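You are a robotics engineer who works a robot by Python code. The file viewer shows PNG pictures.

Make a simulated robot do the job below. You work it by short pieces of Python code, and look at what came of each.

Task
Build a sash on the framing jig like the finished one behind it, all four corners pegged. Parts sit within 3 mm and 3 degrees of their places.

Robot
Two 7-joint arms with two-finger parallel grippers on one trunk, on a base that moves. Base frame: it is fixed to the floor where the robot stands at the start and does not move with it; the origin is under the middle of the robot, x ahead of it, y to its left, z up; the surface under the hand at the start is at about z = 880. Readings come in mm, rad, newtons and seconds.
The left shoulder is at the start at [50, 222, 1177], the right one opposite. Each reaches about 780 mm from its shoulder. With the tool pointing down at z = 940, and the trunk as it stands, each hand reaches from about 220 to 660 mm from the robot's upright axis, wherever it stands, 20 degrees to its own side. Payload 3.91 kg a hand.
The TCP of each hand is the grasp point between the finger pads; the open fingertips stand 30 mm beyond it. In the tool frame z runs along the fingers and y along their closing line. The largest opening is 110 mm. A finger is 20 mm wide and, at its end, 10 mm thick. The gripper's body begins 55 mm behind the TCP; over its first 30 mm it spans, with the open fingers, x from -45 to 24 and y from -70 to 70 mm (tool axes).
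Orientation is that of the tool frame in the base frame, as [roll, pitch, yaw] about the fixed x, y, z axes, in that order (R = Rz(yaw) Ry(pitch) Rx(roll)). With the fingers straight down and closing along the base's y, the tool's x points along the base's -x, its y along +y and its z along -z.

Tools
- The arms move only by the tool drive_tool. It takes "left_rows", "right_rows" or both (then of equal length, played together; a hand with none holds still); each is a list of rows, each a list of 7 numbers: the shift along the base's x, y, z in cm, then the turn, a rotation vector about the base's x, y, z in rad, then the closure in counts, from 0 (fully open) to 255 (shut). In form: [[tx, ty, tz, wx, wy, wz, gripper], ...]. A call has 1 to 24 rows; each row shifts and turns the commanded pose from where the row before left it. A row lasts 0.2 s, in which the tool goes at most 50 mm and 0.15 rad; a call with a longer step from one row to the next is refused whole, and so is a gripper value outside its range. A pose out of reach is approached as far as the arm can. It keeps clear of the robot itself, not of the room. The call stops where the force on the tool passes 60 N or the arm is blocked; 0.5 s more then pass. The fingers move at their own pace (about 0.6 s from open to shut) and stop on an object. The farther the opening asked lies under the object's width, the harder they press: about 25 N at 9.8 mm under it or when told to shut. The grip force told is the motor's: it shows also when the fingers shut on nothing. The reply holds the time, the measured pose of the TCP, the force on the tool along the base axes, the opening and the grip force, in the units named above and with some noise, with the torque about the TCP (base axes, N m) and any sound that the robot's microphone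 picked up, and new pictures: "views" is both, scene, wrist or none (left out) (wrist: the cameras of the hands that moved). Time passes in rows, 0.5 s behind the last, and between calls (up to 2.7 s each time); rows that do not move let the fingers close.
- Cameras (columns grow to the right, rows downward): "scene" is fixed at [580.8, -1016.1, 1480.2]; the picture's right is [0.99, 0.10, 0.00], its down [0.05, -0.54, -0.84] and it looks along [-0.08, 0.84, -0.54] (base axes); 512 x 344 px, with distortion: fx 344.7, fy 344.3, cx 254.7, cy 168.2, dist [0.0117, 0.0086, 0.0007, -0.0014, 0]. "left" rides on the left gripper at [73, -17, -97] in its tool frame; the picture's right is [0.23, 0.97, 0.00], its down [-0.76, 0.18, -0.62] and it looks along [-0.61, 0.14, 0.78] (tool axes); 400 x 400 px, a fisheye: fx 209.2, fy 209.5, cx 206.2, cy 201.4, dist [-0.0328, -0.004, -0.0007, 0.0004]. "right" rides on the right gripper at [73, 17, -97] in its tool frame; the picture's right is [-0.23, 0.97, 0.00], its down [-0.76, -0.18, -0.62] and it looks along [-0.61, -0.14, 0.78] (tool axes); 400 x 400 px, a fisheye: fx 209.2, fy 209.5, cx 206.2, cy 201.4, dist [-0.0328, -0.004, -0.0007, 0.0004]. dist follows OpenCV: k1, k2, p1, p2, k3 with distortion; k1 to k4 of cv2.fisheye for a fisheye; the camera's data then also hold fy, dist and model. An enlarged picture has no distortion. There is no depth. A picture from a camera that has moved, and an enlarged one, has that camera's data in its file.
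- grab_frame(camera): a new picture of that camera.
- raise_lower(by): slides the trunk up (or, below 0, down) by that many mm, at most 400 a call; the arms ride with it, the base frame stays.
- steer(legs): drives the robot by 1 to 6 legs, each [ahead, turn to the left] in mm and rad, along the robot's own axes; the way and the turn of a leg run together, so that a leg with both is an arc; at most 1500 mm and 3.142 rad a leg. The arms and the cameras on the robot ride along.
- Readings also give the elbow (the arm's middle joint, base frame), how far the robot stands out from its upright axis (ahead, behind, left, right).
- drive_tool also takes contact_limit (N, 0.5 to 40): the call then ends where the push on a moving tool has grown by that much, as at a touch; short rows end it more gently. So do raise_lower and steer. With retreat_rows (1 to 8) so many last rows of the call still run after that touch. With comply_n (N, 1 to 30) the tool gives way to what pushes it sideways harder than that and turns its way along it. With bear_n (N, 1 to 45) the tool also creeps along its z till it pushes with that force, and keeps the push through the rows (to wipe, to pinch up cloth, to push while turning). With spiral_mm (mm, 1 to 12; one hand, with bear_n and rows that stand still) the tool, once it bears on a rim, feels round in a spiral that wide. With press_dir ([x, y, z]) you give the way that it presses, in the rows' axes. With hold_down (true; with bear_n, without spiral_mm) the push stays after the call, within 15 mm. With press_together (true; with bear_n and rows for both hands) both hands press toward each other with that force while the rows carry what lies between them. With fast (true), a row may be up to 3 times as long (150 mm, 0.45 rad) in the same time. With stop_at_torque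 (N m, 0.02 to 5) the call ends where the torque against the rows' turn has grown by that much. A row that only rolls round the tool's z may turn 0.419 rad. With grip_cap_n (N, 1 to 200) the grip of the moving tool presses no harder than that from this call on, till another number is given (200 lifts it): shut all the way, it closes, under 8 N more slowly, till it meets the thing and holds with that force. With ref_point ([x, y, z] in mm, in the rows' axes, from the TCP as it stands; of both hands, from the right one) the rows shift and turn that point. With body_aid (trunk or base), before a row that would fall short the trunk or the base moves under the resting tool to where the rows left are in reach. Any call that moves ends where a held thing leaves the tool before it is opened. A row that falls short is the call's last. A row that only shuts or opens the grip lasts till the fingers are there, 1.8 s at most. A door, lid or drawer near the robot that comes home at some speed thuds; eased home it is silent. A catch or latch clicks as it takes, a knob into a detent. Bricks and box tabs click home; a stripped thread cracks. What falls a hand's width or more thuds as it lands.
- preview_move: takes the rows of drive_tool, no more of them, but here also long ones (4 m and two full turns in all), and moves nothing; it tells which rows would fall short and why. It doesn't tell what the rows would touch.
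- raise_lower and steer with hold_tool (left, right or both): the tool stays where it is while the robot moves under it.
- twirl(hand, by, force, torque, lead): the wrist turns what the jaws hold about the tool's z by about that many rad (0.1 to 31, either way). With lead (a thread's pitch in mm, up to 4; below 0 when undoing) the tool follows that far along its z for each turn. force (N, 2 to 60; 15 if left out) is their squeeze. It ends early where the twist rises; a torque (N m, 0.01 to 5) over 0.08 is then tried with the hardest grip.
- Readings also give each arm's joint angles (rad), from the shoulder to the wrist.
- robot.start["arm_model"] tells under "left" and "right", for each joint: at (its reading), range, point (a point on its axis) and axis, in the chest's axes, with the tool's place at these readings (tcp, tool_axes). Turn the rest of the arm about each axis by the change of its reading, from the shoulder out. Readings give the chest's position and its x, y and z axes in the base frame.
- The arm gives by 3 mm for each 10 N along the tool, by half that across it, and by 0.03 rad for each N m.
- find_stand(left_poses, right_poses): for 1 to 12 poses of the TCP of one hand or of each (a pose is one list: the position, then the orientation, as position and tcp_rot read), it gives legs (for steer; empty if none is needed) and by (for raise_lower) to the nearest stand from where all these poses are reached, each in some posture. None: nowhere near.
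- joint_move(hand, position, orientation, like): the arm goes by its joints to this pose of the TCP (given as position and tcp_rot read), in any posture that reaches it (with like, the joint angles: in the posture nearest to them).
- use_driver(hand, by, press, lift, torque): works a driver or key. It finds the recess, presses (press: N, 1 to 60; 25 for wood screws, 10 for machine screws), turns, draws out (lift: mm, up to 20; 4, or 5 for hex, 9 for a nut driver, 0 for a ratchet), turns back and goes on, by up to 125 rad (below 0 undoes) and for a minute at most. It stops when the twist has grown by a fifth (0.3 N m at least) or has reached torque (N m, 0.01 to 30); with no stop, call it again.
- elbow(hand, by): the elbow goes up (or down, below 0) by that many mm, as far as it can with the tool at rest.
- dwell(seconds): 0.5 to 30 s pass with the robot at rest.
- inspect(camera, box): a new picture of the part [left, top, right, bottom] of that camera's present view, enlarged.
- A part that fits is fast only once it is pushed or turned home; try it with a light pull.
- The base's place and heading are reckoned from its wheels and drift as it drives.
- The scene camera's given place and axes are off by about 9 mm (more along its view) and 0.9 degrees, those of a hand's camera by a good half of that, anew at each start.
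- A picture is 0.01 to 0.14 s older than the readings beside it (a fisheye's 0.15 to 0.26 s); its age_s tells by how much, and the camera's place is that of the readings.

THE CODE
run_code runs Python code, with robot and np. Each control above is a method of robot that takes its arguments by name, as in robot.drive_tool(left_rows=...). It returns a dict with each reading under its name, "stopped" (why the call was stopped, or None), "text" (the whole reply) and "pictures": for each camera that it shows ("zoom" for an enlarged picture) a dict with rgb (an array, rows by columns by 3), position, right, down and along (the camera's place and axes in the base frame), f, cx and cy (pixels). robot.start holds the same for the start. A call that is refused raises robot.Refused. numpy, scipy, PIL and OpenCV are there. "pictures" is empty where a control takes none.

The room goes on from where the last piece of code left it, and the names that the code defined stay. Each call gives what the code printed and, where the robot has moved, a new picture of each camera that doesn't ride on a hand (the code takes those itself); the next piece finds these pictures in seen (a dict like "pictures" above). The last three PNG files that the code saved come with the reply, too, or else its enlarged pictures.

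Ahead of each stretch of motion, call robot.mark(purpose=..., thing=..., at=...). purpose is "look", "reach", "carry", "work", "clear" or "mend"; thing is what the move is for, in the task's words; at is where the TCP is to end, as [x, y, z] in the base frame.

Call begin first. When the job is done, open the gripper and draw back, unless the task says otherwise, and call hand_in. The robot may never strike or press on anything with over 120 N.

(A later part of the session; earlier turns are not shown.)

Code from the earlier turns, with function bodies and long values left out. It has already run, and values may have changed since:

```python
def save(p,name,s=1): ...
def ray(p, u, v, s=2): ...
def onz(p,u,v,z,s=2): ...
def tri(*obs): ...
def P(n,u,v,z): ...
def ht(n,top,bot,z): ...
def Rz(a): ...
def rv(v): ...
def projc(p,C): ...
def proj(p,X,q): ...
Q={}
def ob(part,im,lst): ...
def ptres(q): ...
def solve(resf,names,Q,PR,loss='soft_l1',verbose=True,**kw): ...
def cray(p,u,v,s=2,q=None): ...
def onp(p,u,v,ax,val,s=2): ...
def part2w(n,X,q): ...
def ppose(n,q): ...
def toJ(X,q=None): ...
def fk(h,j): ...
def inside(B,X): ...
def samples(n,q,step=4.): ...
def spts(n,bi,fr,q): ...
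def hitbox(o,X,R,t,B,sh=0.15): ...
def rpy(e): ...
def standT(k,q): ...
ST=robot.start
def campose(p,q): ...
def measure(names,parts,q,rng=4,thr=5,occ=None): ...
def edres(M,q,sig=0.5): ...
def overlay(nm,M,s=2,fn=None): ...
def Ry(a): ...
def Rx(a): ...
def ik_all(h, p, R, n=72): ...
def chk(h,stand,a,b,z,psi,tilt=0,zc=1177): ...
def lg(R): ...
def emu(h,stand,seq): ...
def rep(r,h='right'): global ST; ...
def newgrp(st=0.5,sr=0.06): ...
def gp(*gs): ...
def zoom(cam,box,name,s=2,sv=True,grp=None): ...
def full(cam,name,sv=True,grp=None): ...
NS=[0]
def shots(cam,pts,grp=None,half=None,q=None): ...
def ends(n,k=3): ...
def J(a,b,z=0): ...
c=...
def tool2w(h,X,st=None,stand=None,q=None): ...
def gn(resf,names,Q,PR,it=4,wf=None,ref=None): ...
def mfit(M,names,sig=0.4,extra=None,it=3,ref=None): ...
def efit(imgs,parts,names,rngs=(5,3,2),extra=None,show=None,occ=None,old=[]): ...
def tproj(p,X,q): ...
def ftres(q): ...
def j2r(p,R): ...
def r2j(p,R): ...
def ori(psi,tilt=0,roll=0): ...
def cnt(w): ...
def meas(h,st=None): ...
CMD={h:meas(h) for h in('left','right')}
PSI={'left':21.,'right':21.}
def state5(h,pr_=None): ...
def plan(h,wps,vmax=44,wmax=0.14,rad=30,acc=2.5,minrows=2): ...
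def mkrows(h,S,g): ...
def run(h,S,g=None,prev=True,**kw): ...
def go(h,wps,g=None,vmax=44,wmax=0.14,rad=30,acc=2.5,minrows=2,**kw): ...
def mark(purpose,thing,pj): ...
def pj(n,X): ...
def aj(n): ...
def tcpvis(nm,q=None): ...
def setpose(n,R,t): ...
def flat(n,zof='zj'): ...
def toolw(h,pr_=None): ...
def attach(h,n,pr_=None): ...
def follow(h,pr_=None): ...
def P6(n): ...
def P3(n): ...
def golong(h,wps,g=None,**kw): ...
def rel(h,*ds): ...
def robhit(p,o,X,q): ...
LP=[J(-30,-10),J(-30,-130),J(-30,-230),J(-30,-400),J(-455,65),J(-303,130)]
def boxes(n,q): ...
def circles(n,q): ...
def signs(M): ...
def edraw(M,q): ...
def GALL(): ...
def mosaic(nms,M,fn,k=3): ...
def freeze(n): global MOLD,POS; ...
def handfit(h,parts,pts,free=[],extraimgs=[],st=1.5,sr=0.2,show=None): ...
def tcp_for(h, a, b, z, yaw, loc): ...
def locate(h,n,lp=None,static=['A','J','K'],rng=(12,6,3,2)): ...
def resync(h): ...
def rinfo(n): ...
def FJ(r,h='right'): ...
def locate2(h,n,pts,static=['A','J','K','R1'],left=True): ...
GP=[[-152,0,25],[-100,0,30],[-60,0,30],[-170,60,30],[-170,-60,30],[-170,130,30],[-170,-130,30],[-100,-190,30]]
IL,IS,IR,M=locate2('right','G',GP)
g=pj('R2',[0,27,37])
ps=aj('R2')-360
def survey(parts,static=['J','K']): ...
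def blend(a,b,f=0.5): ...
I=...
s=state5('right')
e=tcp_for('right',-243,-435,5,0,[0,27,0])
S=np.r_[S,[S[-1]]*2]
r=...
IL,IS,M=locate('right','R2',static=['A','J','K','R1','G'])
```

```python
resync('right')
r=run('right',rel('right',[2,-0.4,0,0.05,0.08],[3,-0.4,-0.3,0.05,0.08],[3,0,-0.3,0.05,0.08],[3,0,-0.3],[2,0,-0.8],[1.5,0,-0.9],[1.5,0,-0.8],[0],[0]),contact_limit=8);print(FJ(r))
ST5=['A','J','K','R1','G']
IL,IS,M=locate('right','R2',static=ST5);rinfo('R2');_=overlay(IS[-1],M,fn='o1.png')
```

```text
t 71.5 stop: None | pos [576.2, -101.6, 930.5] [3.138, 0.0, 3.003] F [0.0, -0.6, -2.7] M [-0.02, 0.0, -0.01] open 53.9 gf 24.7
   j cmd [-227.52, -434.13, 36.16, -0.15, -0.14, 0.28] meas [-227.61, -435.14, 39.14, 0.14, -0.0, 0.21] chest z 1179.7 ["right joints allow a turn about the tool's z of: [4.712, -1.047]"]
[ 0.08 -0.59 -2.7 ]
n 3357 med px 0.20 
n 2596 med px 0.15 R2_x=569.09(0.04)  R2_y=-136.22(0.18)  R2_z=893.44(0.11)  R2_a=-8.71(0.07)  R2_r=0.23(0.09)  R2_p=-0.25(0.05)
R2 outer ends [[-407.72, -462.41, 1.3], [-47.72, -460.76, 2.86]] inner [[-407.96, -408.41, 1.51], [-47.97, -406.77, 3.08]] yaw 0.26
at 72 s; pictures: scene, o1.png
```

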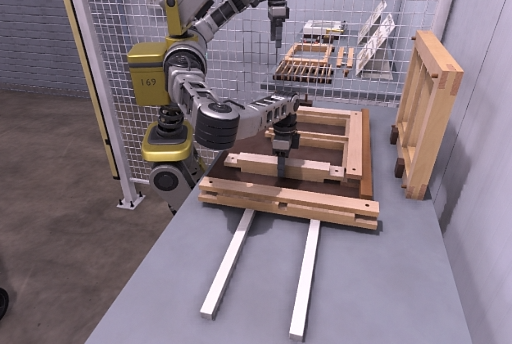

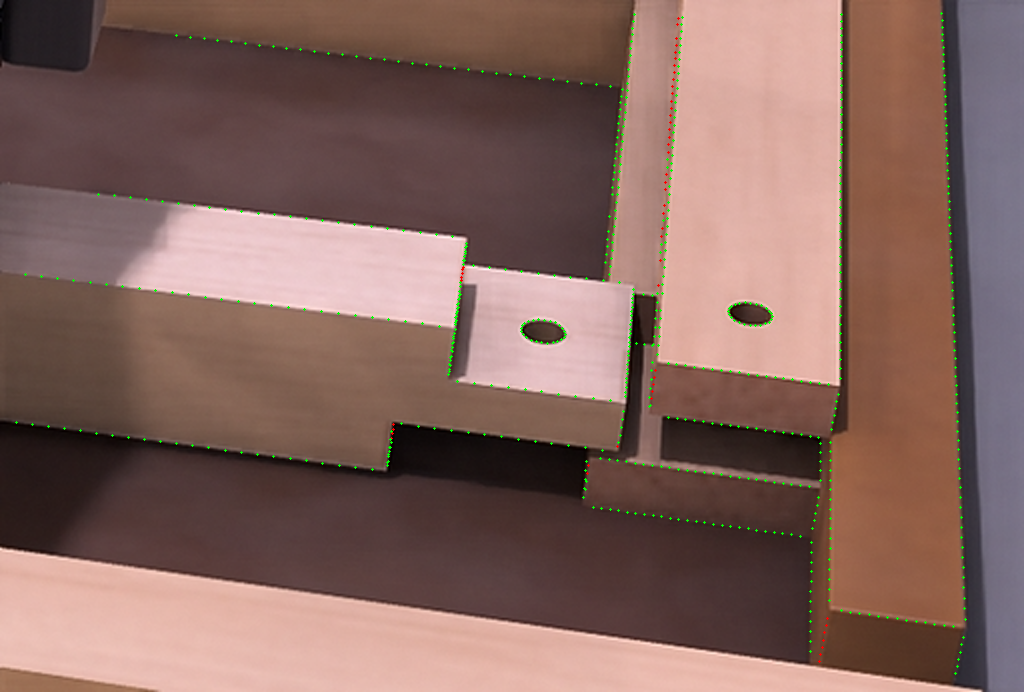

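```python
resync('right')
r=run('right',rel('right',[0.3,0.3,-1.2,-0.05,-0.08,-0.05],[0.3,0.3,-1.1,-0.05,-0.08,-0.05],[0.6,0.2,-0.9,-0.05,-0.04,-0.05],[1.5],[2],[2],[2],[2],[2],[0]),contact_limit=10);print(FJ(r))
IL,IS,M=locate('right','R2',static=ST5);rinfo('R2');_=overlay(IS[-1],M,fn='o1.png')
```

```text
t 73.7 stop: None | pos [588.4, -102.7, 926.8] [3.14, -0.004, 2.998] F [-1.2, 0.0, 0.1] M [-0.07, 0.07, 0.01] open 53.9 gf 24.8
   j cmd [-215.74, -433.89, 35.58, -0.01, -0.09, 0.28] meas [-215.37, -434.51, 35.44, -0.14, -0.23, 0.09] chest z 1179.7 ["right joints allow a turn about the tool's z of: [4.887, -1.047]"]
[-1.19 -0.17  0.1 ]
n 3242 med px 0.20 
n 2589 med px 0.16 R2_x=580.79(0.04)  R2_y=-137.65(0.16)  R2_z=891.30(0.10)  R2_a=-8.96(0.06)  R2_r=0.03(0.09)  R2_p=-0.03(0.04)
R2 outer ends [[-395.94, -461.21, -0.16], [-35.94, -461.15, 0.04]] inner [[-395.95, -407.21, -0.13], [-35.95, -407.15, 0.07]] yaw 0.01
at 74 s; pictures: scene, o1.png
```

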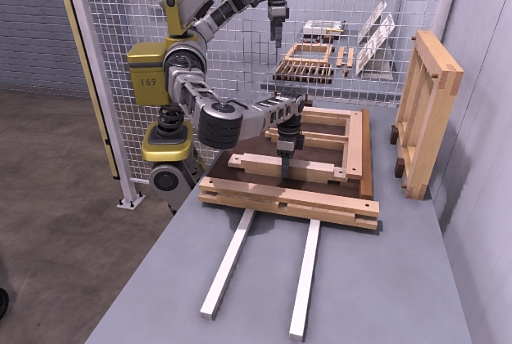

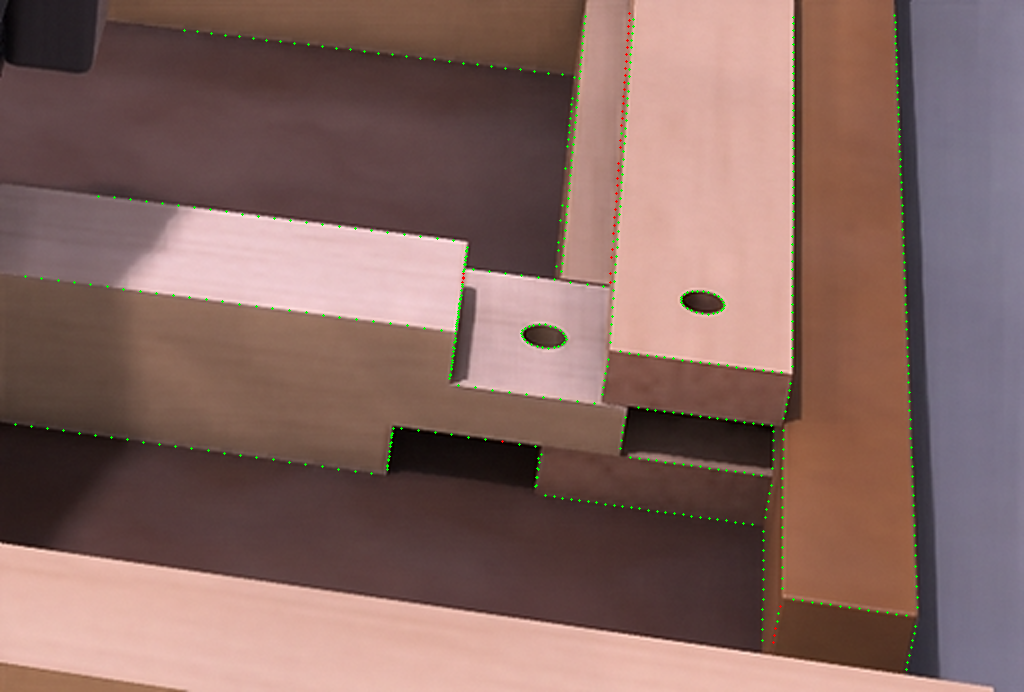

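```python
resync('right');mark('work','second rail into the stile',[-180,-433,37])
r=run('right',rel('right',*([[5,0.15,0]]*6+[[3],[2.5],[1.5],[1.2],[0],[0]])),contact_limit=20);print(FJ(r))
IL,IS,M=locate('right','R2',static=ST5);rinfo('R2');resync('right');flat('R2');survey(['A','R1','G','R2']);_=zoom('scene',[310,150,396,208],'s')
```

```text
t 76.3 stop: None | pos [623.6, -107.4, 927.6] [3.14, -0.004, 2.998] F [-10.2, 0.6, -0.4] M [0.0, -0.11, -0.07] open 53.9 gf 24.8
   j cmd [-178.2, -433.25, 36.55, -0.12, -0.1, 0.23] meas [-179.86, -434.21, 36.24, -0.14, -0.23, 0.09] chest z 1179.8 ["right joints allow a turn about the tool's z of: [4.887, -1.047]"]
[-10.18  -0.84  -0.4 ]
n 3111 med px 0.20 
n 2168 med px 0.14 R2_x=616.46(0.14)  R2_y=-142.82(0.27)  R2_z=891.45(0.16)  R2_a=-8.86(0.14)  R2_r=0.07(0.09)  R2_p=0.01(0.09)
R2 outer ends [[-359.9, -461.07, 0.13], [0.1, -460.38, 0.04]] inner [[-360.0, -407.07, 0.19], [-0.0, -406.38, 0.11]] yaw 0.11
n 3692 med px 0.12 
A [[-0.14, -0.31, 0.0], [-0.15, -460.31, 0.0]]
R1 outer ends [[0.03, -0.22, 0.0], [-359.97, 0.09, 0.0]] inner [[-0.02, -54.22, 0.0], [-360.02, -53.91, 0.0]] yaw 179.95
G tips [[-28.852329340495384, -230.6486611200816, 0.0], [-330.8514937823639, -229.93825531117992, 0.0]] yaw 179.86522088698592 roll None
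R2 outer ends [[-360.02, -460.74, 0.0], [-0.02, -460.41, 0.0]] inner [[-360.07, -406.74, 0.0], [-0.07, -406.41, 0.0]] yaw 0.05
at 76 s; pictures: scene, s.png
```

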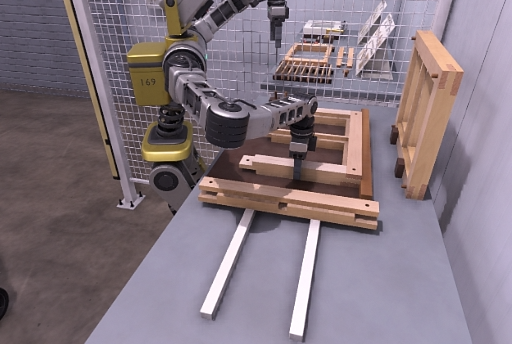

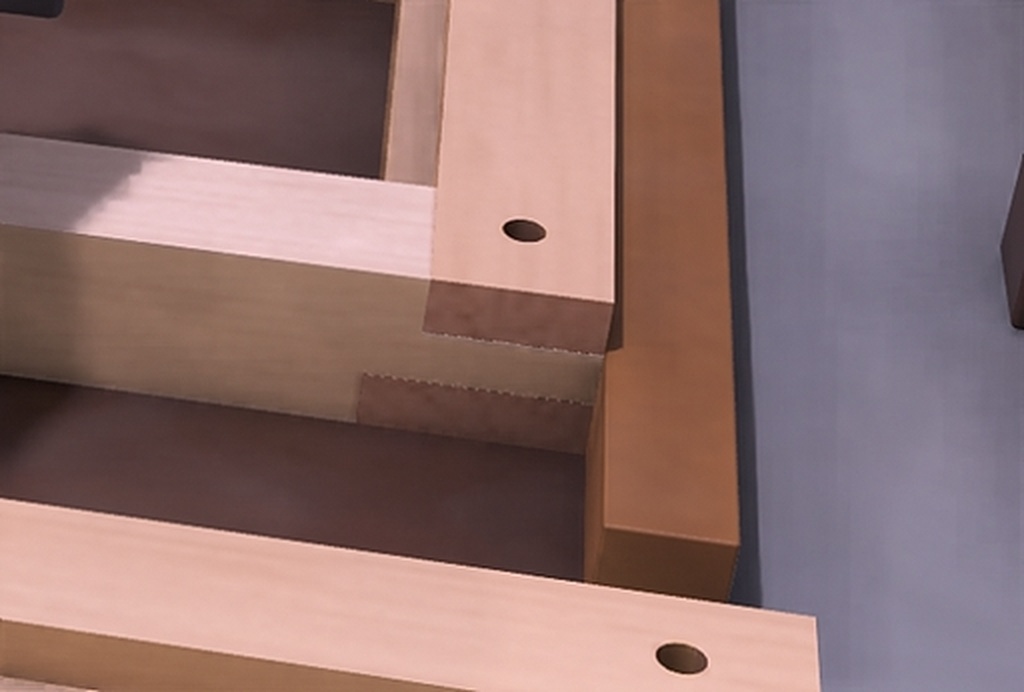

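```python
s=state5('right');g=pj('B',[37,27,37]);ps=aj('B')-360
mark('clear','second rail',[-180,-433,110])
r=run('right',rel('right',[-1.0]),cnt(72))
mark('reach','second stile',g)
S=plan('right',[[s[0]-1,s[1],104,s[3]-1],[g[0],g[1],108,ps]],rad=14,acc=2,wmax=0.148);print(len(S))
r=run('right',S[:3],cnt(76));r=run('right',np.r_[S[3:],[S[-1]]][:24],cnt(76))
survey(['A','R1','G','R2'])
I,M=handfit('right',['B','R2','J','G'],[part2w(n,[x,y,30],Q) for n,y in(('B',0),('B',54),('R2',27)) for x in(70,10,-50,-100)])
print('vis',state5('right',tcpvis(I[0])),g,ps);mosaic(I[:6],M,'o1.png')
```

```text
t 77.1 stop: None | pos [626.1, -107.7, 926.2] [3.14, -0.004, 2.998] F [-0.2, -0.3, 0.6] M [-0.01, 0.0, -0.01] open 71.5 gf 0.1
   j cmd [-181.38, -433.72, 36.72, -0.02, -0.15, 0.27] meas [-177.35, -434.16, 34.84, -0.14, -0.23, 0.09] chest z 1178.8 ["right joints allow a turn about the tool's z of: [4.887, -1.047]"]
24
t 78.2 stop: None | pos [623.1, -116.7, 991.1] [-3.137, 0.0, 2.85] F [0.9, -0.3, 0.0] M [0.0, -0.02, 0.03] open 76.2 gf 0.2
   j cmd [-183.4, -441.45, 103.33, -8.82, -0.0, 0.0] meas [-179.05, -443.49, 99.74, -8.62, -0.04, -0.26] chest z 1178.8 ["right joints allow a turn about the tool's z of: [4.712, -1.047]"]
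t 82.9 stop: None | pos [554.8, -276.7, 998.6] [-3.134, -0.001, -0.139] F [0.7, -0.6, -0.3] M [0.02, -0.02, 0.04] open 76.2 gf 0.0
   j cmd [-227.71, -610.74, 108.0, -180.04, 0.0, 0.0] meas [-224.17, -611.51, 107.24, -179.88, 0.06, 0.44] chest z 1176.2 ["right joints allow a turn about the tool's z of: [2.269, -3.491]"]
n 3898 med px 0.12 
A [[-0.12, -0.24, 0.0], [-0.15, -460.24, 0.0]]
R1 outer ends [[0.07, -0.25, 0.0], [-359.93, 0.29, 0.0]] inner [[-0.01, -54.25, 0.0], [-360.01, -53.71, 0.0]] yaw 179.91
G tips [[-28.74592748577762, -230.54086354094642, 0.0], [-330.7453253588404, -229.93780110011417, 0.0]] yaw 179.88558623971383 roll None
R2 outer ends [[-360.07, -460.61, 0.0], [-0.07, -460.44, 0.0]] inner [[-360.09, -406.61, 0.0], [-0.09, -406.44, 0.0]] yaw 0.03
n 778 med px 0.13 
n 834 med px 0.13 
vis [-223.92 -611.04  107.45 -179.94    0.01    0.45] [-227.71 -610.74   45.09] -180.0377346229068
at 83 s; pictures: scene, o1.png
```

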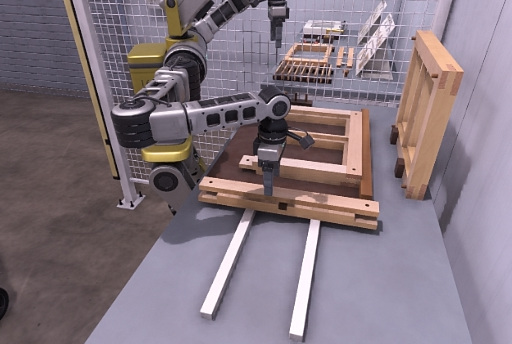

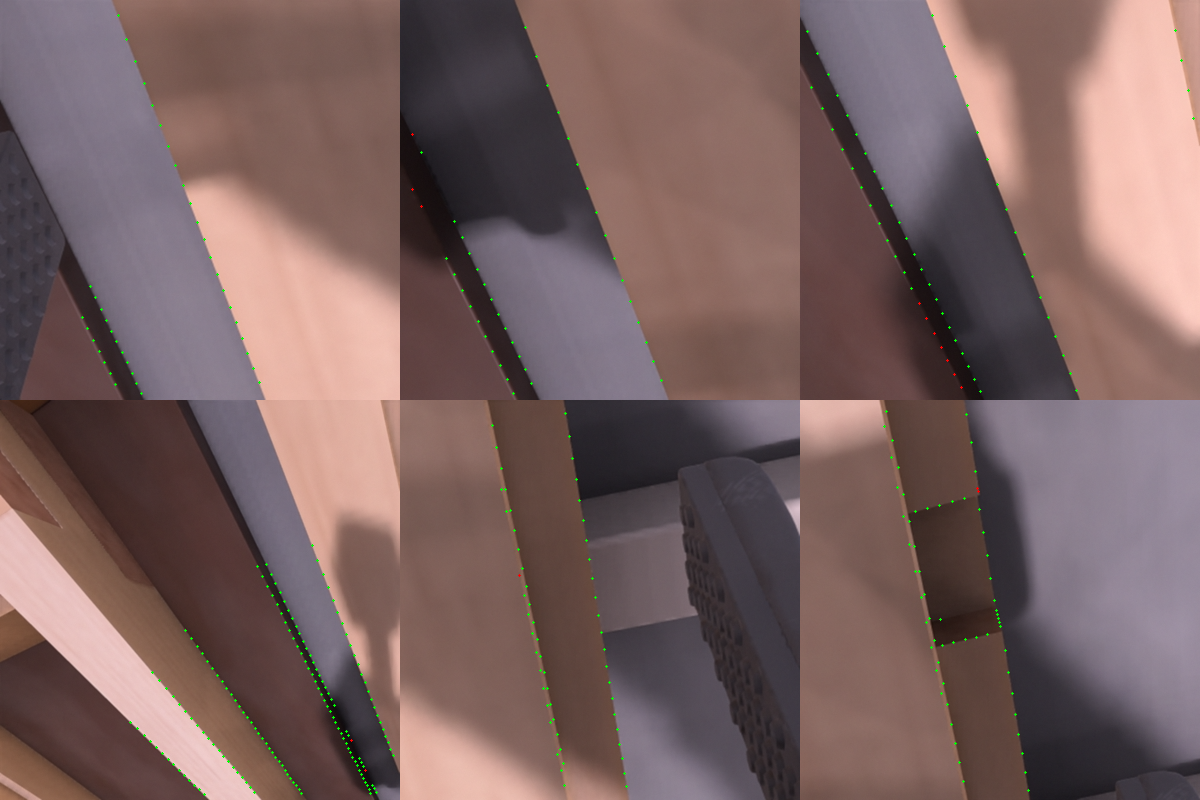

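```python
CMD['right']=blend(CMD['right'],tcpvis(I[0]),0.9);freeze('B');g=pj('B',[34,27,35.5])
S=plan('right',[[*g,ps]],vmax=24,acc=1.5);S=np.r_[S,[S[-1]]*2]
r=run('right',S,[cnt(76)]*(len(S)-1)+[255.])
I,M=handfit('right',['B','R2','J','G'],[part2w(n,[x,y,30],Q) for n,y in(('B',0),('B',54),('R2',27)) for x in(50,0,-50)],P3('B'),shots('scene',ends('B')))
v=state5('right',tcpvis(I[0]));print('vis',v,pj('B',[34,27,35.5]),aj('B'))
assert 52<r['right_opening']<56 and abs(v[0]-g[0])<3.5
CMD['right']=tcpvis(I[0]);attach('right','B')
mark('carry','second stile onto the tenons',[-333,-264,36])
s=state5('right');PSI['right']=-90;e=tcp_for('right',-372,-230.1,7,270,[0,54,0]);PSI['right']=s[3];print(e)
SB=plan('right',[[s[0],s[1],112,s[3]+2,0,0],[e[0],e[1],106,e[3],0,0],[e[0],e[1],88,*e[3:]]],rad=18,acc=3,wmax=0.13,vmax=36);print(len(SB))
r=run('right',SB[:4])
follow('right',meas('right'));I=shots('scene',ends('B'));M=efit(['s%d_f'%NS[0]],['B'],P6('B'),(5,3));M=efit(I,['B'],P6('B'),(10,5,2));print(pj('B',[[230,0,0],[-230,0,0]]))
```

```text
t 85.0 stop: None | pos [552.0, -277.1, 933.1] [3.137, -0.005, -0.144] F [0.0, 1.0, -0.4] M [-0.07, 0.0, 0.05] open 53.7 gf 25.2
   j cmd [-224.71, -610.74, 43.59, -180.04, 0.0, 0.0] meas [-226.89, -612.3, 41.74, -180.17, 0.29, -0.26] chest z 1178.0 ["right joints allow a turn about the tool's z of: [2.269, -3.665]"]
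n 437 med px 0.25 
n 1274 med px 0.14 B_x=586.34(0.03)  B_y=-263.79(0.02)  B_a=171.17(0.01)
vis [-227.39 -611.97   42.57 -180.17    0.1    -0.33] [-224.73 -612.     43.59] 180.14107225093716
[-399.03 -266.75   41.48  -90.31    0.33    0.1 ]
17
t 86.3 stop: None | pos [544.4, -249.2, 1000.9] [3.141, 0.007, 0.009] F [0.7, 0.1, -5.7] M [-0.01, 0.16, 0.02] open 53.7 gf 24.8
   j cmd [-240.38, -585.84, 111.55, -171.52, 0.0, 0.0] meas [-238.33, -585.74, 109.54, -171.4, -0.39, -0.09] chest z 1177.6 ["right joints allow a turn about the tool's z of: [2.269, -3.491]"]
n 705 med px 0.10 B_x=575.43(0.27)  B_y=-229.27(1.16)  B_z=969.34(0.73)  B_a=180.04(0.41)  B_r=-0.58(0.67)  B_p=-0.51(0.27)
n 721 med px 0.08 B_x=576.39(0.03)  B_y=-229.75(0.12)  B_z=968.39(0.08)  B_a=179.99(0.05)  B_r=-0.33(0.07)  B_p=-0.46(0.03)
[[-433.12 -588.65   78.88]
 [  21.25 -517.03   75.18]]
at 86 s; pictures: scene, 569_zoom.png, 570_zoom.png, 571_zoom.png
```

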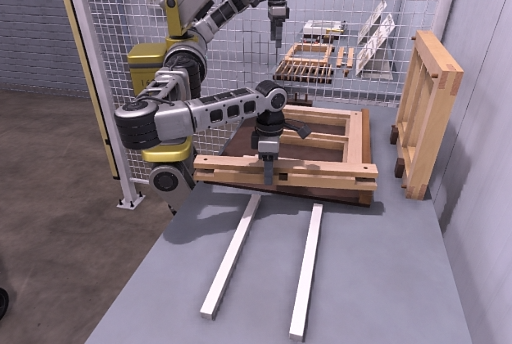

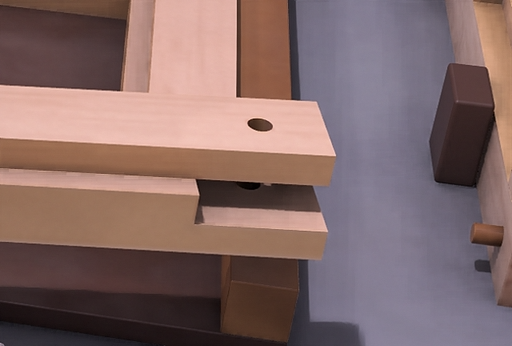

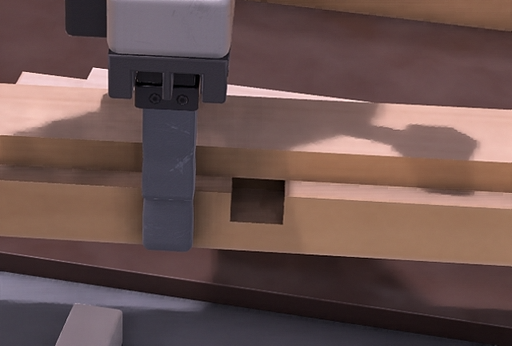

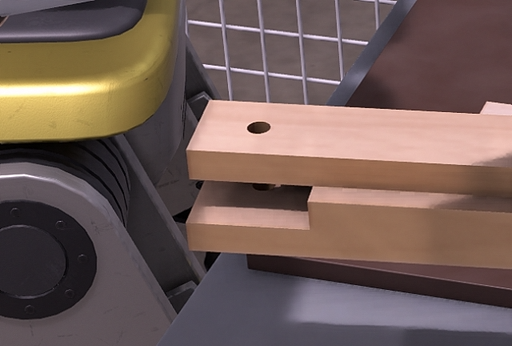

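```python
r=run('right',SB[4:])
follow('right',meas('right'));c=pj('B',[[230,54,0],[-230,54,0]]);print(c)
assert r['stopped'] is None and c[:,0].max()<-364
S=plan('right',[e],vmax=20,acc=1.5);r=run('right',np.r_[S,[S[-1]]*2]);print(FJ(r))
BP=[[0,54,25],[0,110,25],[0,200,25],[-50,30,30],[50,30,30],[0,0,40],[0,-40,0],[0,360,25]]
ST6=['A','J','K','R1','G','R2']
IL,IS,IR,M=locate2('right','B',BP,ST6)
def binfo(): print('B inner',np.round(pj('B',[[230,54,0],[0,54,0],[-230,54,0]]),2).tolist(),'outer',np.round(pj('B',[0,0,0]),2).tolist(),'yaw %.2f'%aj('B'),'bar tip',pj('G',[151,0,0]))
binfo();mosaic(IR[:6],M,'o1.png');mosaic(IS,M,'o2.png',2);mosaic(IL[:6],M,'o3.png')
```

```text
right hand would fall short: row 4, 5, 6, 7, 8, 9, 10, 11, 12 (row 4: joint 4 at its end (1 is at the shoulder); short by 7.0 mm and 0.035 rad; another posture of the arm reaches the last pose; with body_aid the robot looks for a place from which the rows are in reach)
Traceback (most recent call last):
  File "code51", line 2, in <module>
    r=run('right',SB[4:])
  File "code23", line 42, in run
    if 'every row is in reach' not in t: print(t);raise Exception('short')
                                                  ^^^^^^^^^^^^^^^^^^^^^^^^
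Exception: short
at 86 s; pictures: scene
```

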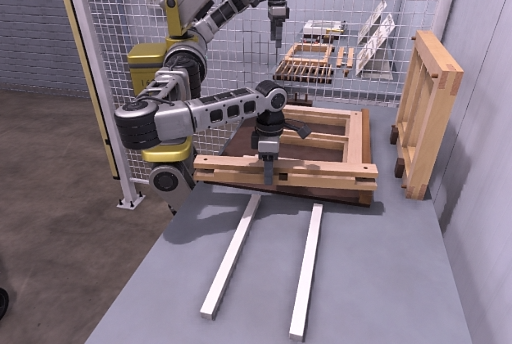

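```python
def standj():
    ch=np.array(ST['chest position']);CA=np.array(ST['chest axes']).T;p,R=r2j(ch,CA);return p,np.degrees(np.arctan2(R[1,0],R[0,0])),p+R@[50,-222,0],p+R@[50,222,0]
print(standj())
def pv(h,S,g=255.):
    t=robot.preview_move(**{h+'_rows':mkrows(h,S,g)[0]})['text'];print(len(S),t)
for dz in(0,-30,-60):
  for zz in(92,):
    W_=[[-250,-380,108+dz,-125],[-300,-267,zz+6+dz,-90.3],[e[0]+2,e[1],zz+dz,*e[3:]],[e[0]+2,e[1],e[2]+dz,*e[3:]]]
    pv('right',plan('right',W_,rad=15,acc=2,wmax=0.14,vmax=40))
```

```text
(array([-634.25, -280.08,  286.24]), np.float64(20.946065786790143), array([-508.2 , -469.53,  286.14]), array([-666.92,  -54.88,  286.32]))
16 every row is in reach
16 every row is in reach
16 every row is in reach
at 86 s; pictures: scene
```

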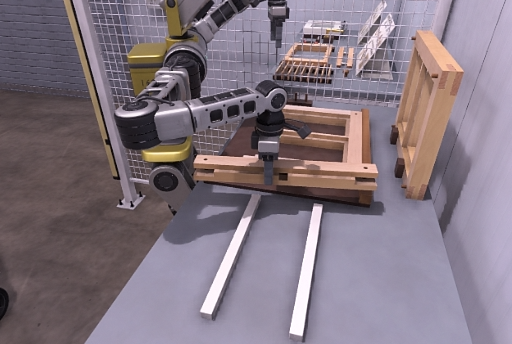

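```python
r=go('right',[[-250,-380,108,-125],[-300,-267,99,-90.3],[e[0],e[1],92,*e[3:]]],rad=40,acc=2.5,wmax=0.13,vmax=38)
follow('right',meas('right'));c=pj('B',[[230,54,0],[-230,54,0]]);print(c,r['right_joint angles'])
assert r['stopped'] is None and c[:,0].max()<-365
S=plan('right',[e],vmax=18,acc=1.5);r=run('right',np.r_[S,[S[-1]]*2]);print(FJ(r),r['right_joint angles'])
BP=[[0,54,25],[0,110,25],[0,200,25],[-50,30,30],[50,30,30],[0,0,40],[0,-40,0],[0,360,25]]
ST6=['A','J','K','R1','G','R2']
IL,IS,IR,M=locate2('right','B',BP,ST6)
def binfo(): print('B inner',np.round(pj('B',[[230,54,0],[0,54,0],[-230,54,0]]),2).tolist(),'outer',np.round(pj('B',[0,0,0]),2).tolist(),'yaw %.2f'%aj('B'),'bar tip',pj('G',[151,0,0]))
binfo();mosaic(IR[:6],M,'o1.png');mosaic(IS,M,'o2.png',2);mosaic(IL[:6],M,'o3.png')
```

```text
t 90.0 stop: None | pos [433.8, 89.2, 984.5] [3.136, 0.0, 1.426] F [0.5, -0.4, -4.3] M [-0.16, 0.02, 0.01] open 53.7 gf 24.6
   j cmd [-399.03, -266.75, 92.0, -90.31, 0.33, 0.1] meas [-395.42, -266.26, 93.14, -90.21, 0.32, -0.0] chest z 1177.7 ["right joints allow a turn about the tool's z of: [2.094, -3.665]"]
[[-368.08 -459.62   58.99]
 [-368.84    0.38   58.18]] [1.564, 0.492, -1.58, 2.468, -1.588, 1.573, 0.777]
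t 91.2 stop: None | pos [433.6, 91.0, 933.0] [3.137, -0.001, 1.425] F [-0.5, 0.1, -4.3] M [-0.12, 0.02, -0.01] open 53.7 gf 24.9
   j cmd [-399.03, -266.75, 41.48, -90.31, 0.33, 0.1] meas [-395.88, -264.5, 41.64, -90.27, 0.26, 0.06] chest z 1177.7 ["right joints allow a turn about the tool's z of: [2.269, -3.84]"]
[-0.51  0.03 -4.3 ] [1.45, 0.485, -1.719, 2.443, -1.801, 1.525, 0.771]
n 4489 med px 0.22 
n 3918 med px 0.14 B_x=412.25(0.05)  B_y=124.65(0.05)  B_z=899.17(0.12)  B_a=-99.03(0.01)  B_r=-0.07(0.08)  B_p=-0.39(0.03)
B inner [[-369.56, -458.41, 9.3], [-369.31, -228.42, 7.75], [-369.06, 1.58, 6.19]] outer [-423.31, -228.36, 7.81] yaw -90.06 bar tip [-330.75 -229.94    0.  ]
at 91 s; pictures: scene, o1.png, o2.png, o3.png
```

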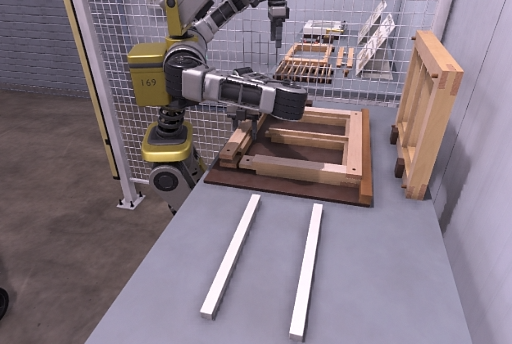

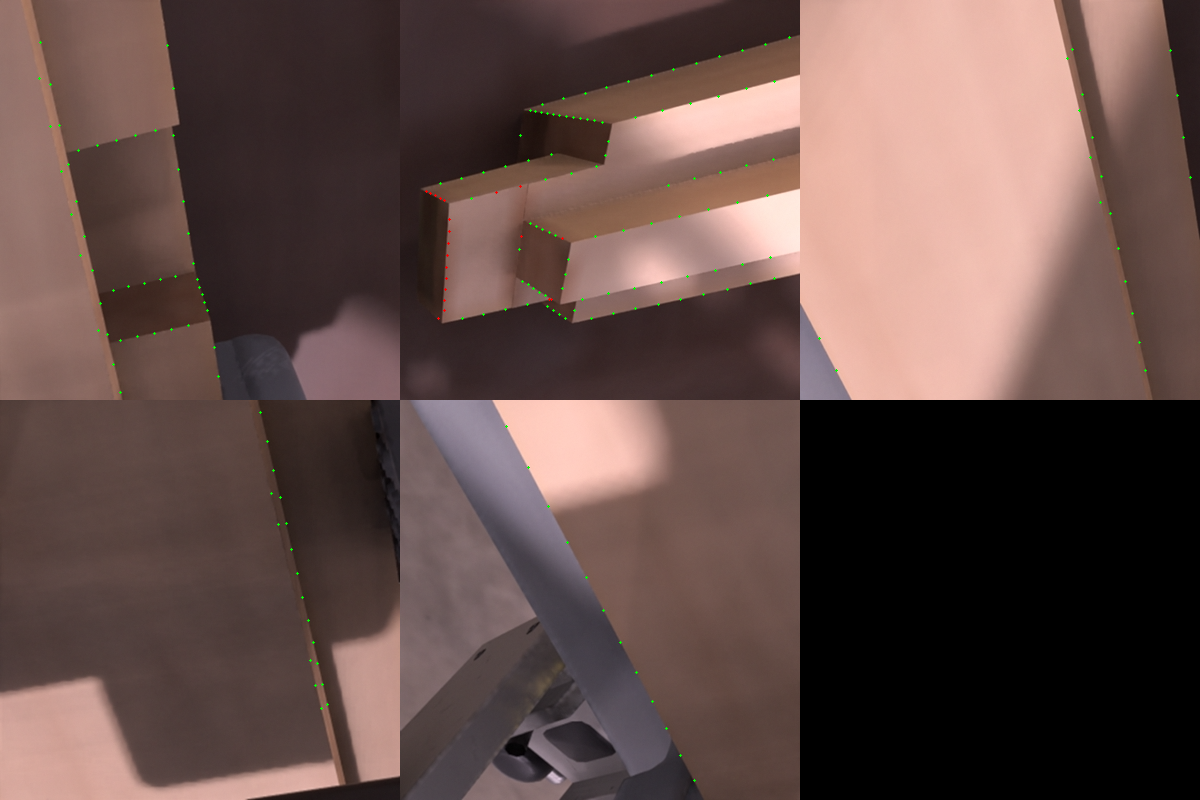

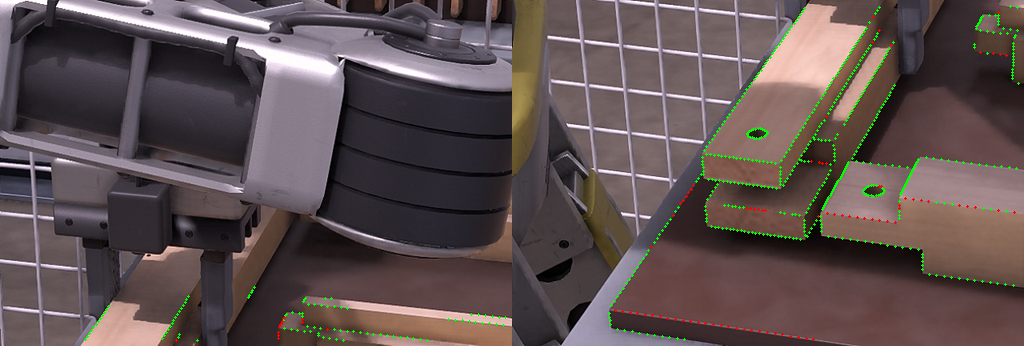

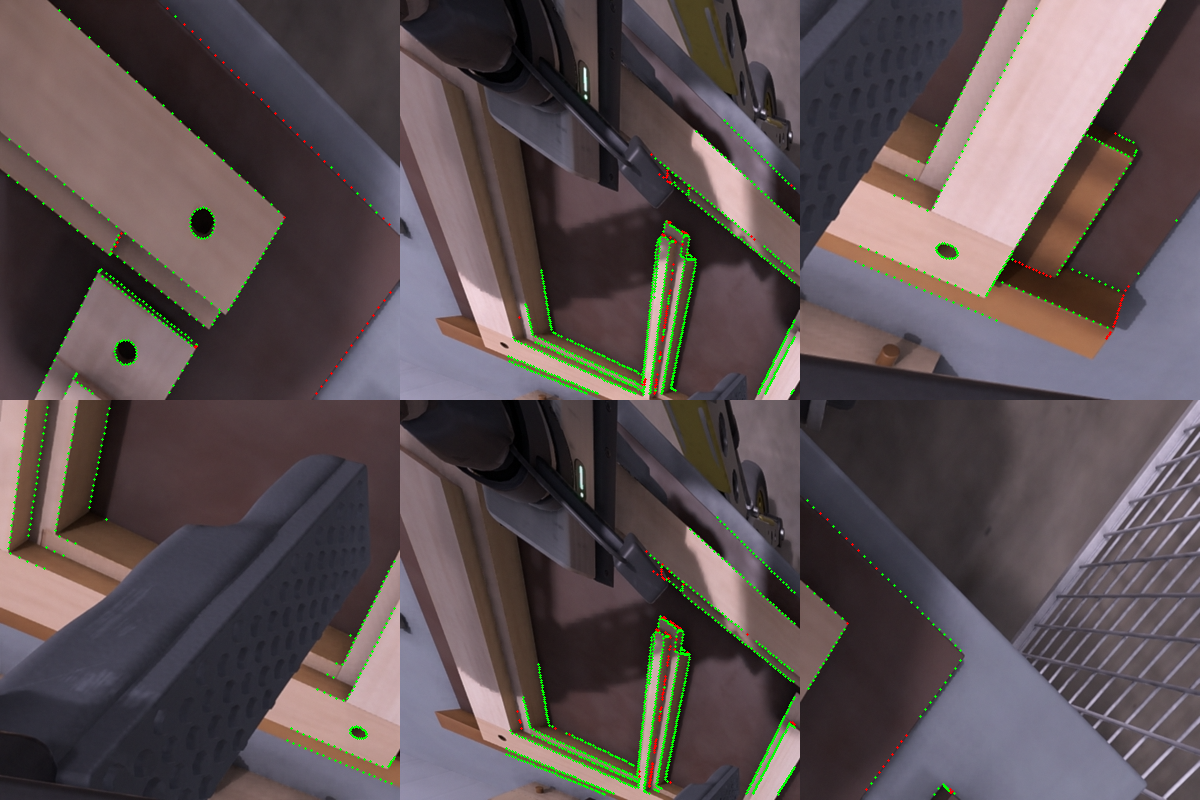

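```python
r=run('right',rel('right',[1,-0.5,-2],[2,-0.7,-3],[1.5,-0.5,-2.2],[0.5,0,-1.2],[0.3,0,-1.0],[0],[0]),contact_limit=12);print(FJ(r))
IL,IS,IR,M=locate2('right','B',BP,ST6);binfo();overlay(IL[0],M,fn='o1.png');_=overlay(IS[-1],M,fn='o2.png')
```

```text
t 92.8 stop: None | pos [437.3, 89.8, 925.7] [3.133, -0.007, 1.422] F [-2.1, 2.6, 1.6] M [-0.05, -0.04, 0.03] open 53.7 gf 25.5
   j cmd [-391.02, -266.58, 33.19, -90.21, 0.27, -0.03] meas [-392.04, -265.17, 34.34, -90.44, 0.5, 0.4] chest z 1177.7 ["right joints allow a turn about the tool's z of: [2.443, -3.84]"]
[-2.44  2.28  1.6 ]
n 4485 med px 0.23 
n 3986 med px 0.14 B_x=416.75(0.05)  B_y=122.07(0.05)  B_z=891.72(0.08)  B_a=-99.02(0.01)  B_r=-0.08(0.07)  B_p=0.05(0.02)
B inner [[-364.68, -460.25, 0.1], [-364.46, -230.25, 0.29], [-364.24, -0.25, 0.48]] outer [-418.46, -230.2, 0.36] yaw -90.05 bar tip [-330.75 -229.94    0.  ]
at 93 s; pictures: scene, o1.png, o2.png
```

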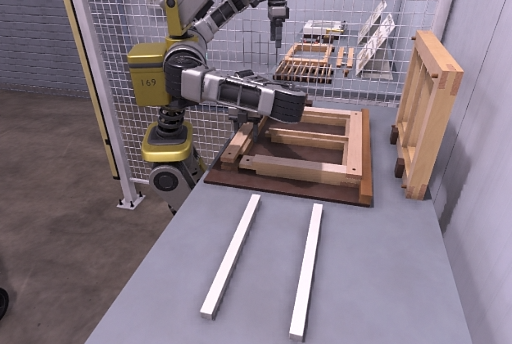

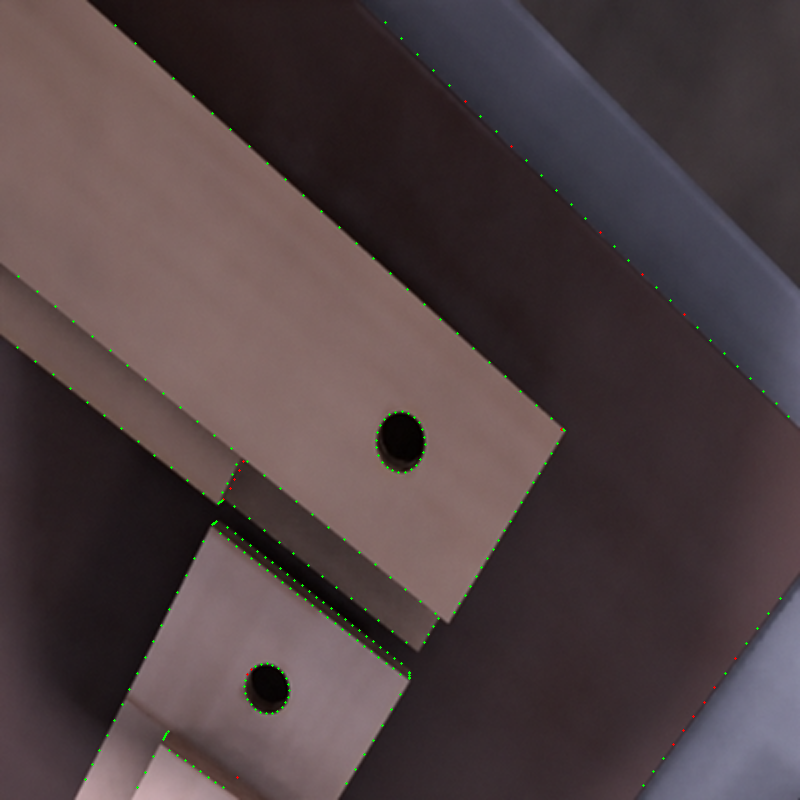

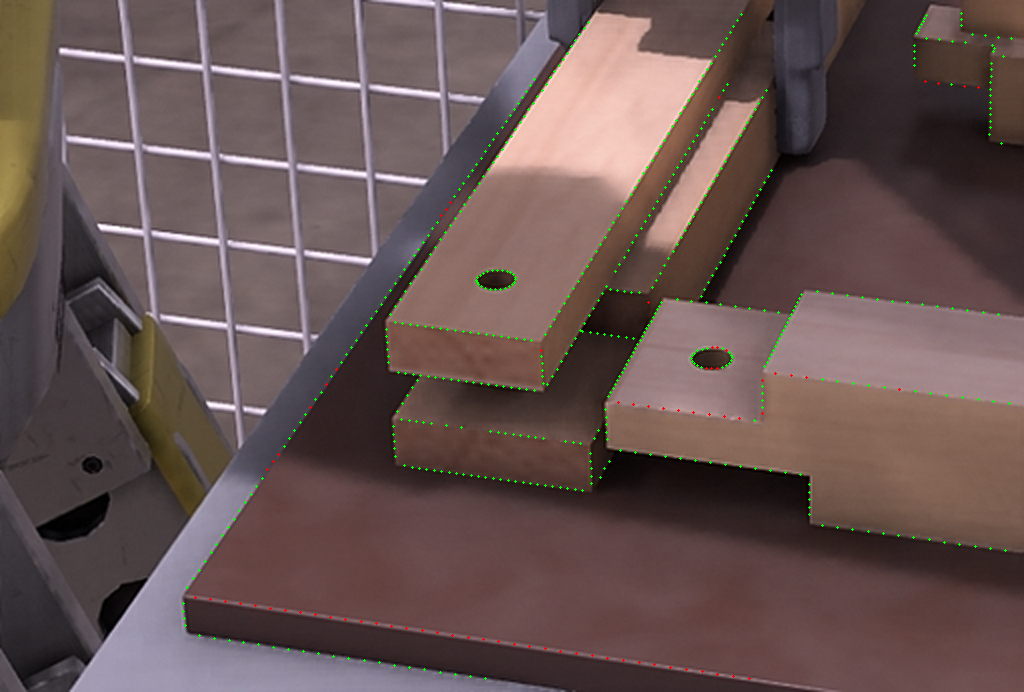

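```python
mark('work','second stile onto the tenons',[-333,-266,35])
r=run('right',rel('right',[1.5,0.2],[2,0.1],[2],[2],[2],[2.5],[2.5],[2.5],[2.5],[3],[3],[2.5],[1.5],[0]),contact_limit=10);print(FJ(r))
IL,IS,IR,M=locate2('right','B',BP,ST6);binfo();overlay(IL[0],M,fn='o1.png');overlay(IS[-1],M,fn='o2.png');_=overlay(IR[0],M,fn='o3.png')
```

```text
t 93.8 stop: stopped in row 2 (right hand): the force on the tool changed by as much as was asked; the commanded pose now lies on the row's line, as far along as the tool got | pos [438.0, 87.6, 926.0] [3.136, -0.006, 1.426] F [-1.0, -1.6, 0.3] M [-0.02, -0.05, 0.12] open 53.7 gf 24.7
   j cmd [-361.96, -266.69, 34.94, -90.23, 0.25, 0.27] meas [-391.04, -267.25, 34.64, -90.21, 0.32, 0.34] chest z 1177.7 ["right joints allow a turn about the tool's z of: [2.443, -3.84]", "stopped in row 2 (right hand): the force on the tool changed by as much as was asked; the commanded pose now lies on the row's line, as far along as the tool got"]
[-0.77 -1.72  0.3 ]
n 4491 med px 0.23 
n 3964 med px 0.14 B_x=417.59(0.05)  B_y=121.34(0.05)  B_z=891.70(0.08)  B_a=-98.95(0.01)  B_r=-0.09(0.07)  B_p=0.03(0.02)
B inner [[-363.47, -460.78, 0.13], [-363.52, -230.78, 0.25], [-363.57, -0.78, 0.37]] outer [-417.52, -230.79, 0.34] yaw -89.99 bar tip [-330.75 -229.94    0.  ]
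at 94 s; pictures: scene, o1.png, o2.png, o3.png
```

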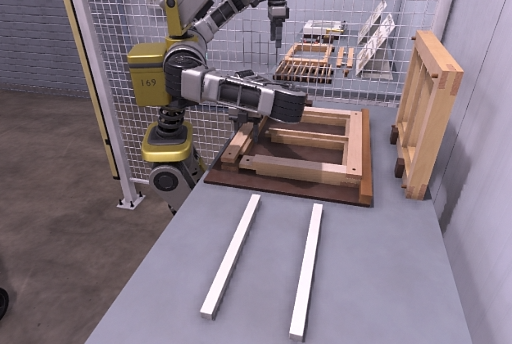

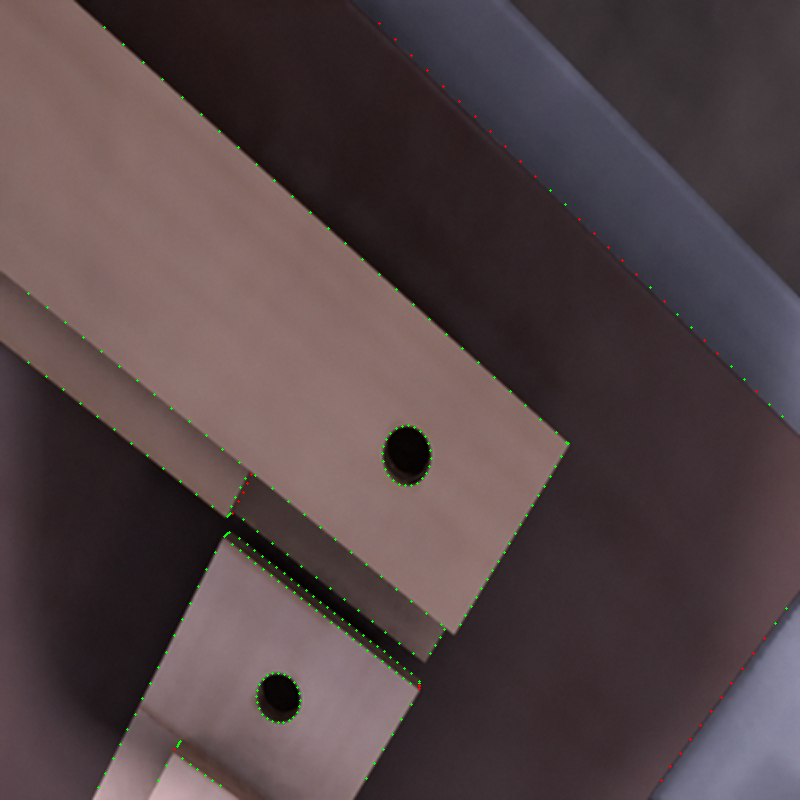

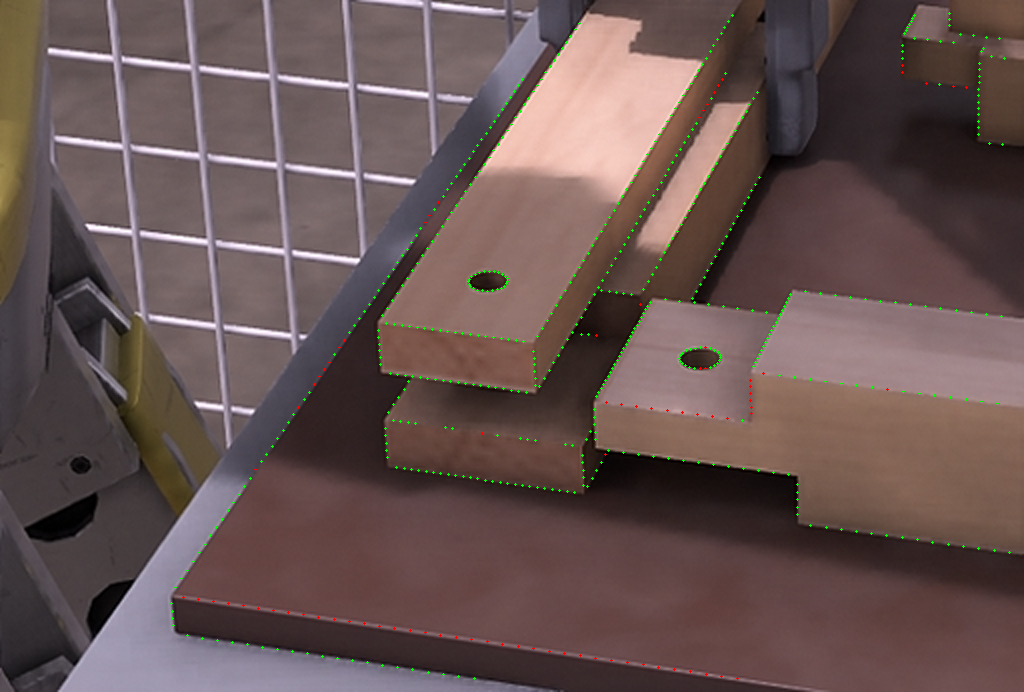

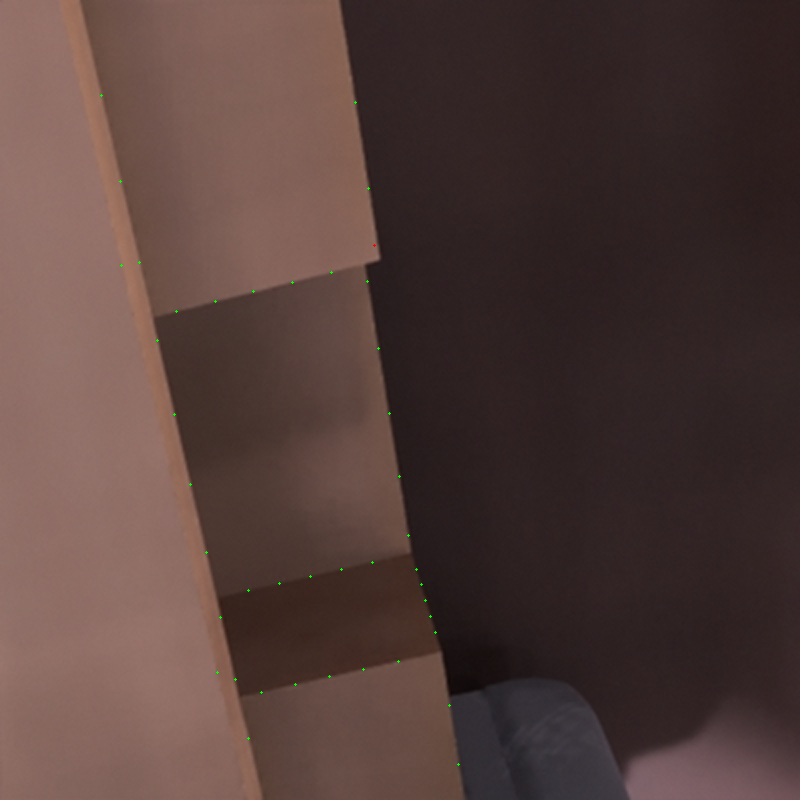

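```python
print(r['right_joint angles'],r['right_elbow'])
r=run('right',rel('right',[0.8,0.3,0.1],[1.2,0.3],[1.5],[2],[2],[2.5],[2.5],[2.5],[2.5],[3],[3],[3],[2],[0]),contact_limit=16);print(FJ(r),r['right_joint angles'])
IL,IS,IR,M=locate2('right','B',BP,ST6);binfo();overlay(IL[0],M,fn='o1.png');overlay(IS[-1],M,fn='o2.png');_=overlay(IR[0],M,fn='o3.png')
```

```text
[1.436, 0.513, -1.738, 2.435, -1.833, 1.51, 0.738] [582.7, -164.7, 1137.3]
t 96.8 stop: None | pos [465.7, 83.1, 926.1] [3.139, -0.007, 1.428] F [-2.8, 1.9, 1.6] M [-0.44, 0.08, -0.1] open 53.7 gf 25.3
   j cmd [-361.96, -266.88, 35.0, -90.16, 0.17, 0.21] meas [-362.98, -267.81, 34.74, -90.1, 0.15, 0.4] chest z 1177.8 ["right joints allow a turn about the tool's z of: [2.443, -3.665]"]
[-3.04  1.49  1.6 ] [1.449, 0.583, -1.728, 2.379, -1.81, 1.489, 0.613]
n 4452 med px 0.23 
n 3776 med px 0.14 B_x=444.30(0.04)  B_y=117.60(0.05)  B_z=891.43(0.10)  B_a=-99.05(0.01)  B_r=0.07(0.06)  B_p=-0.05(0.03)
B inner [[-336.9, -460.41, 0.31], [-336.55, -230.41, 0.13], [-336.2, -0.41, -0.06]] outer [-390.55, -230.32, 0.07] yaw -90.09 bar tip [-330.75 -229.94    0.  ]
at 97 s; pictures: scene, o1.png, o2.png, o3.png
```

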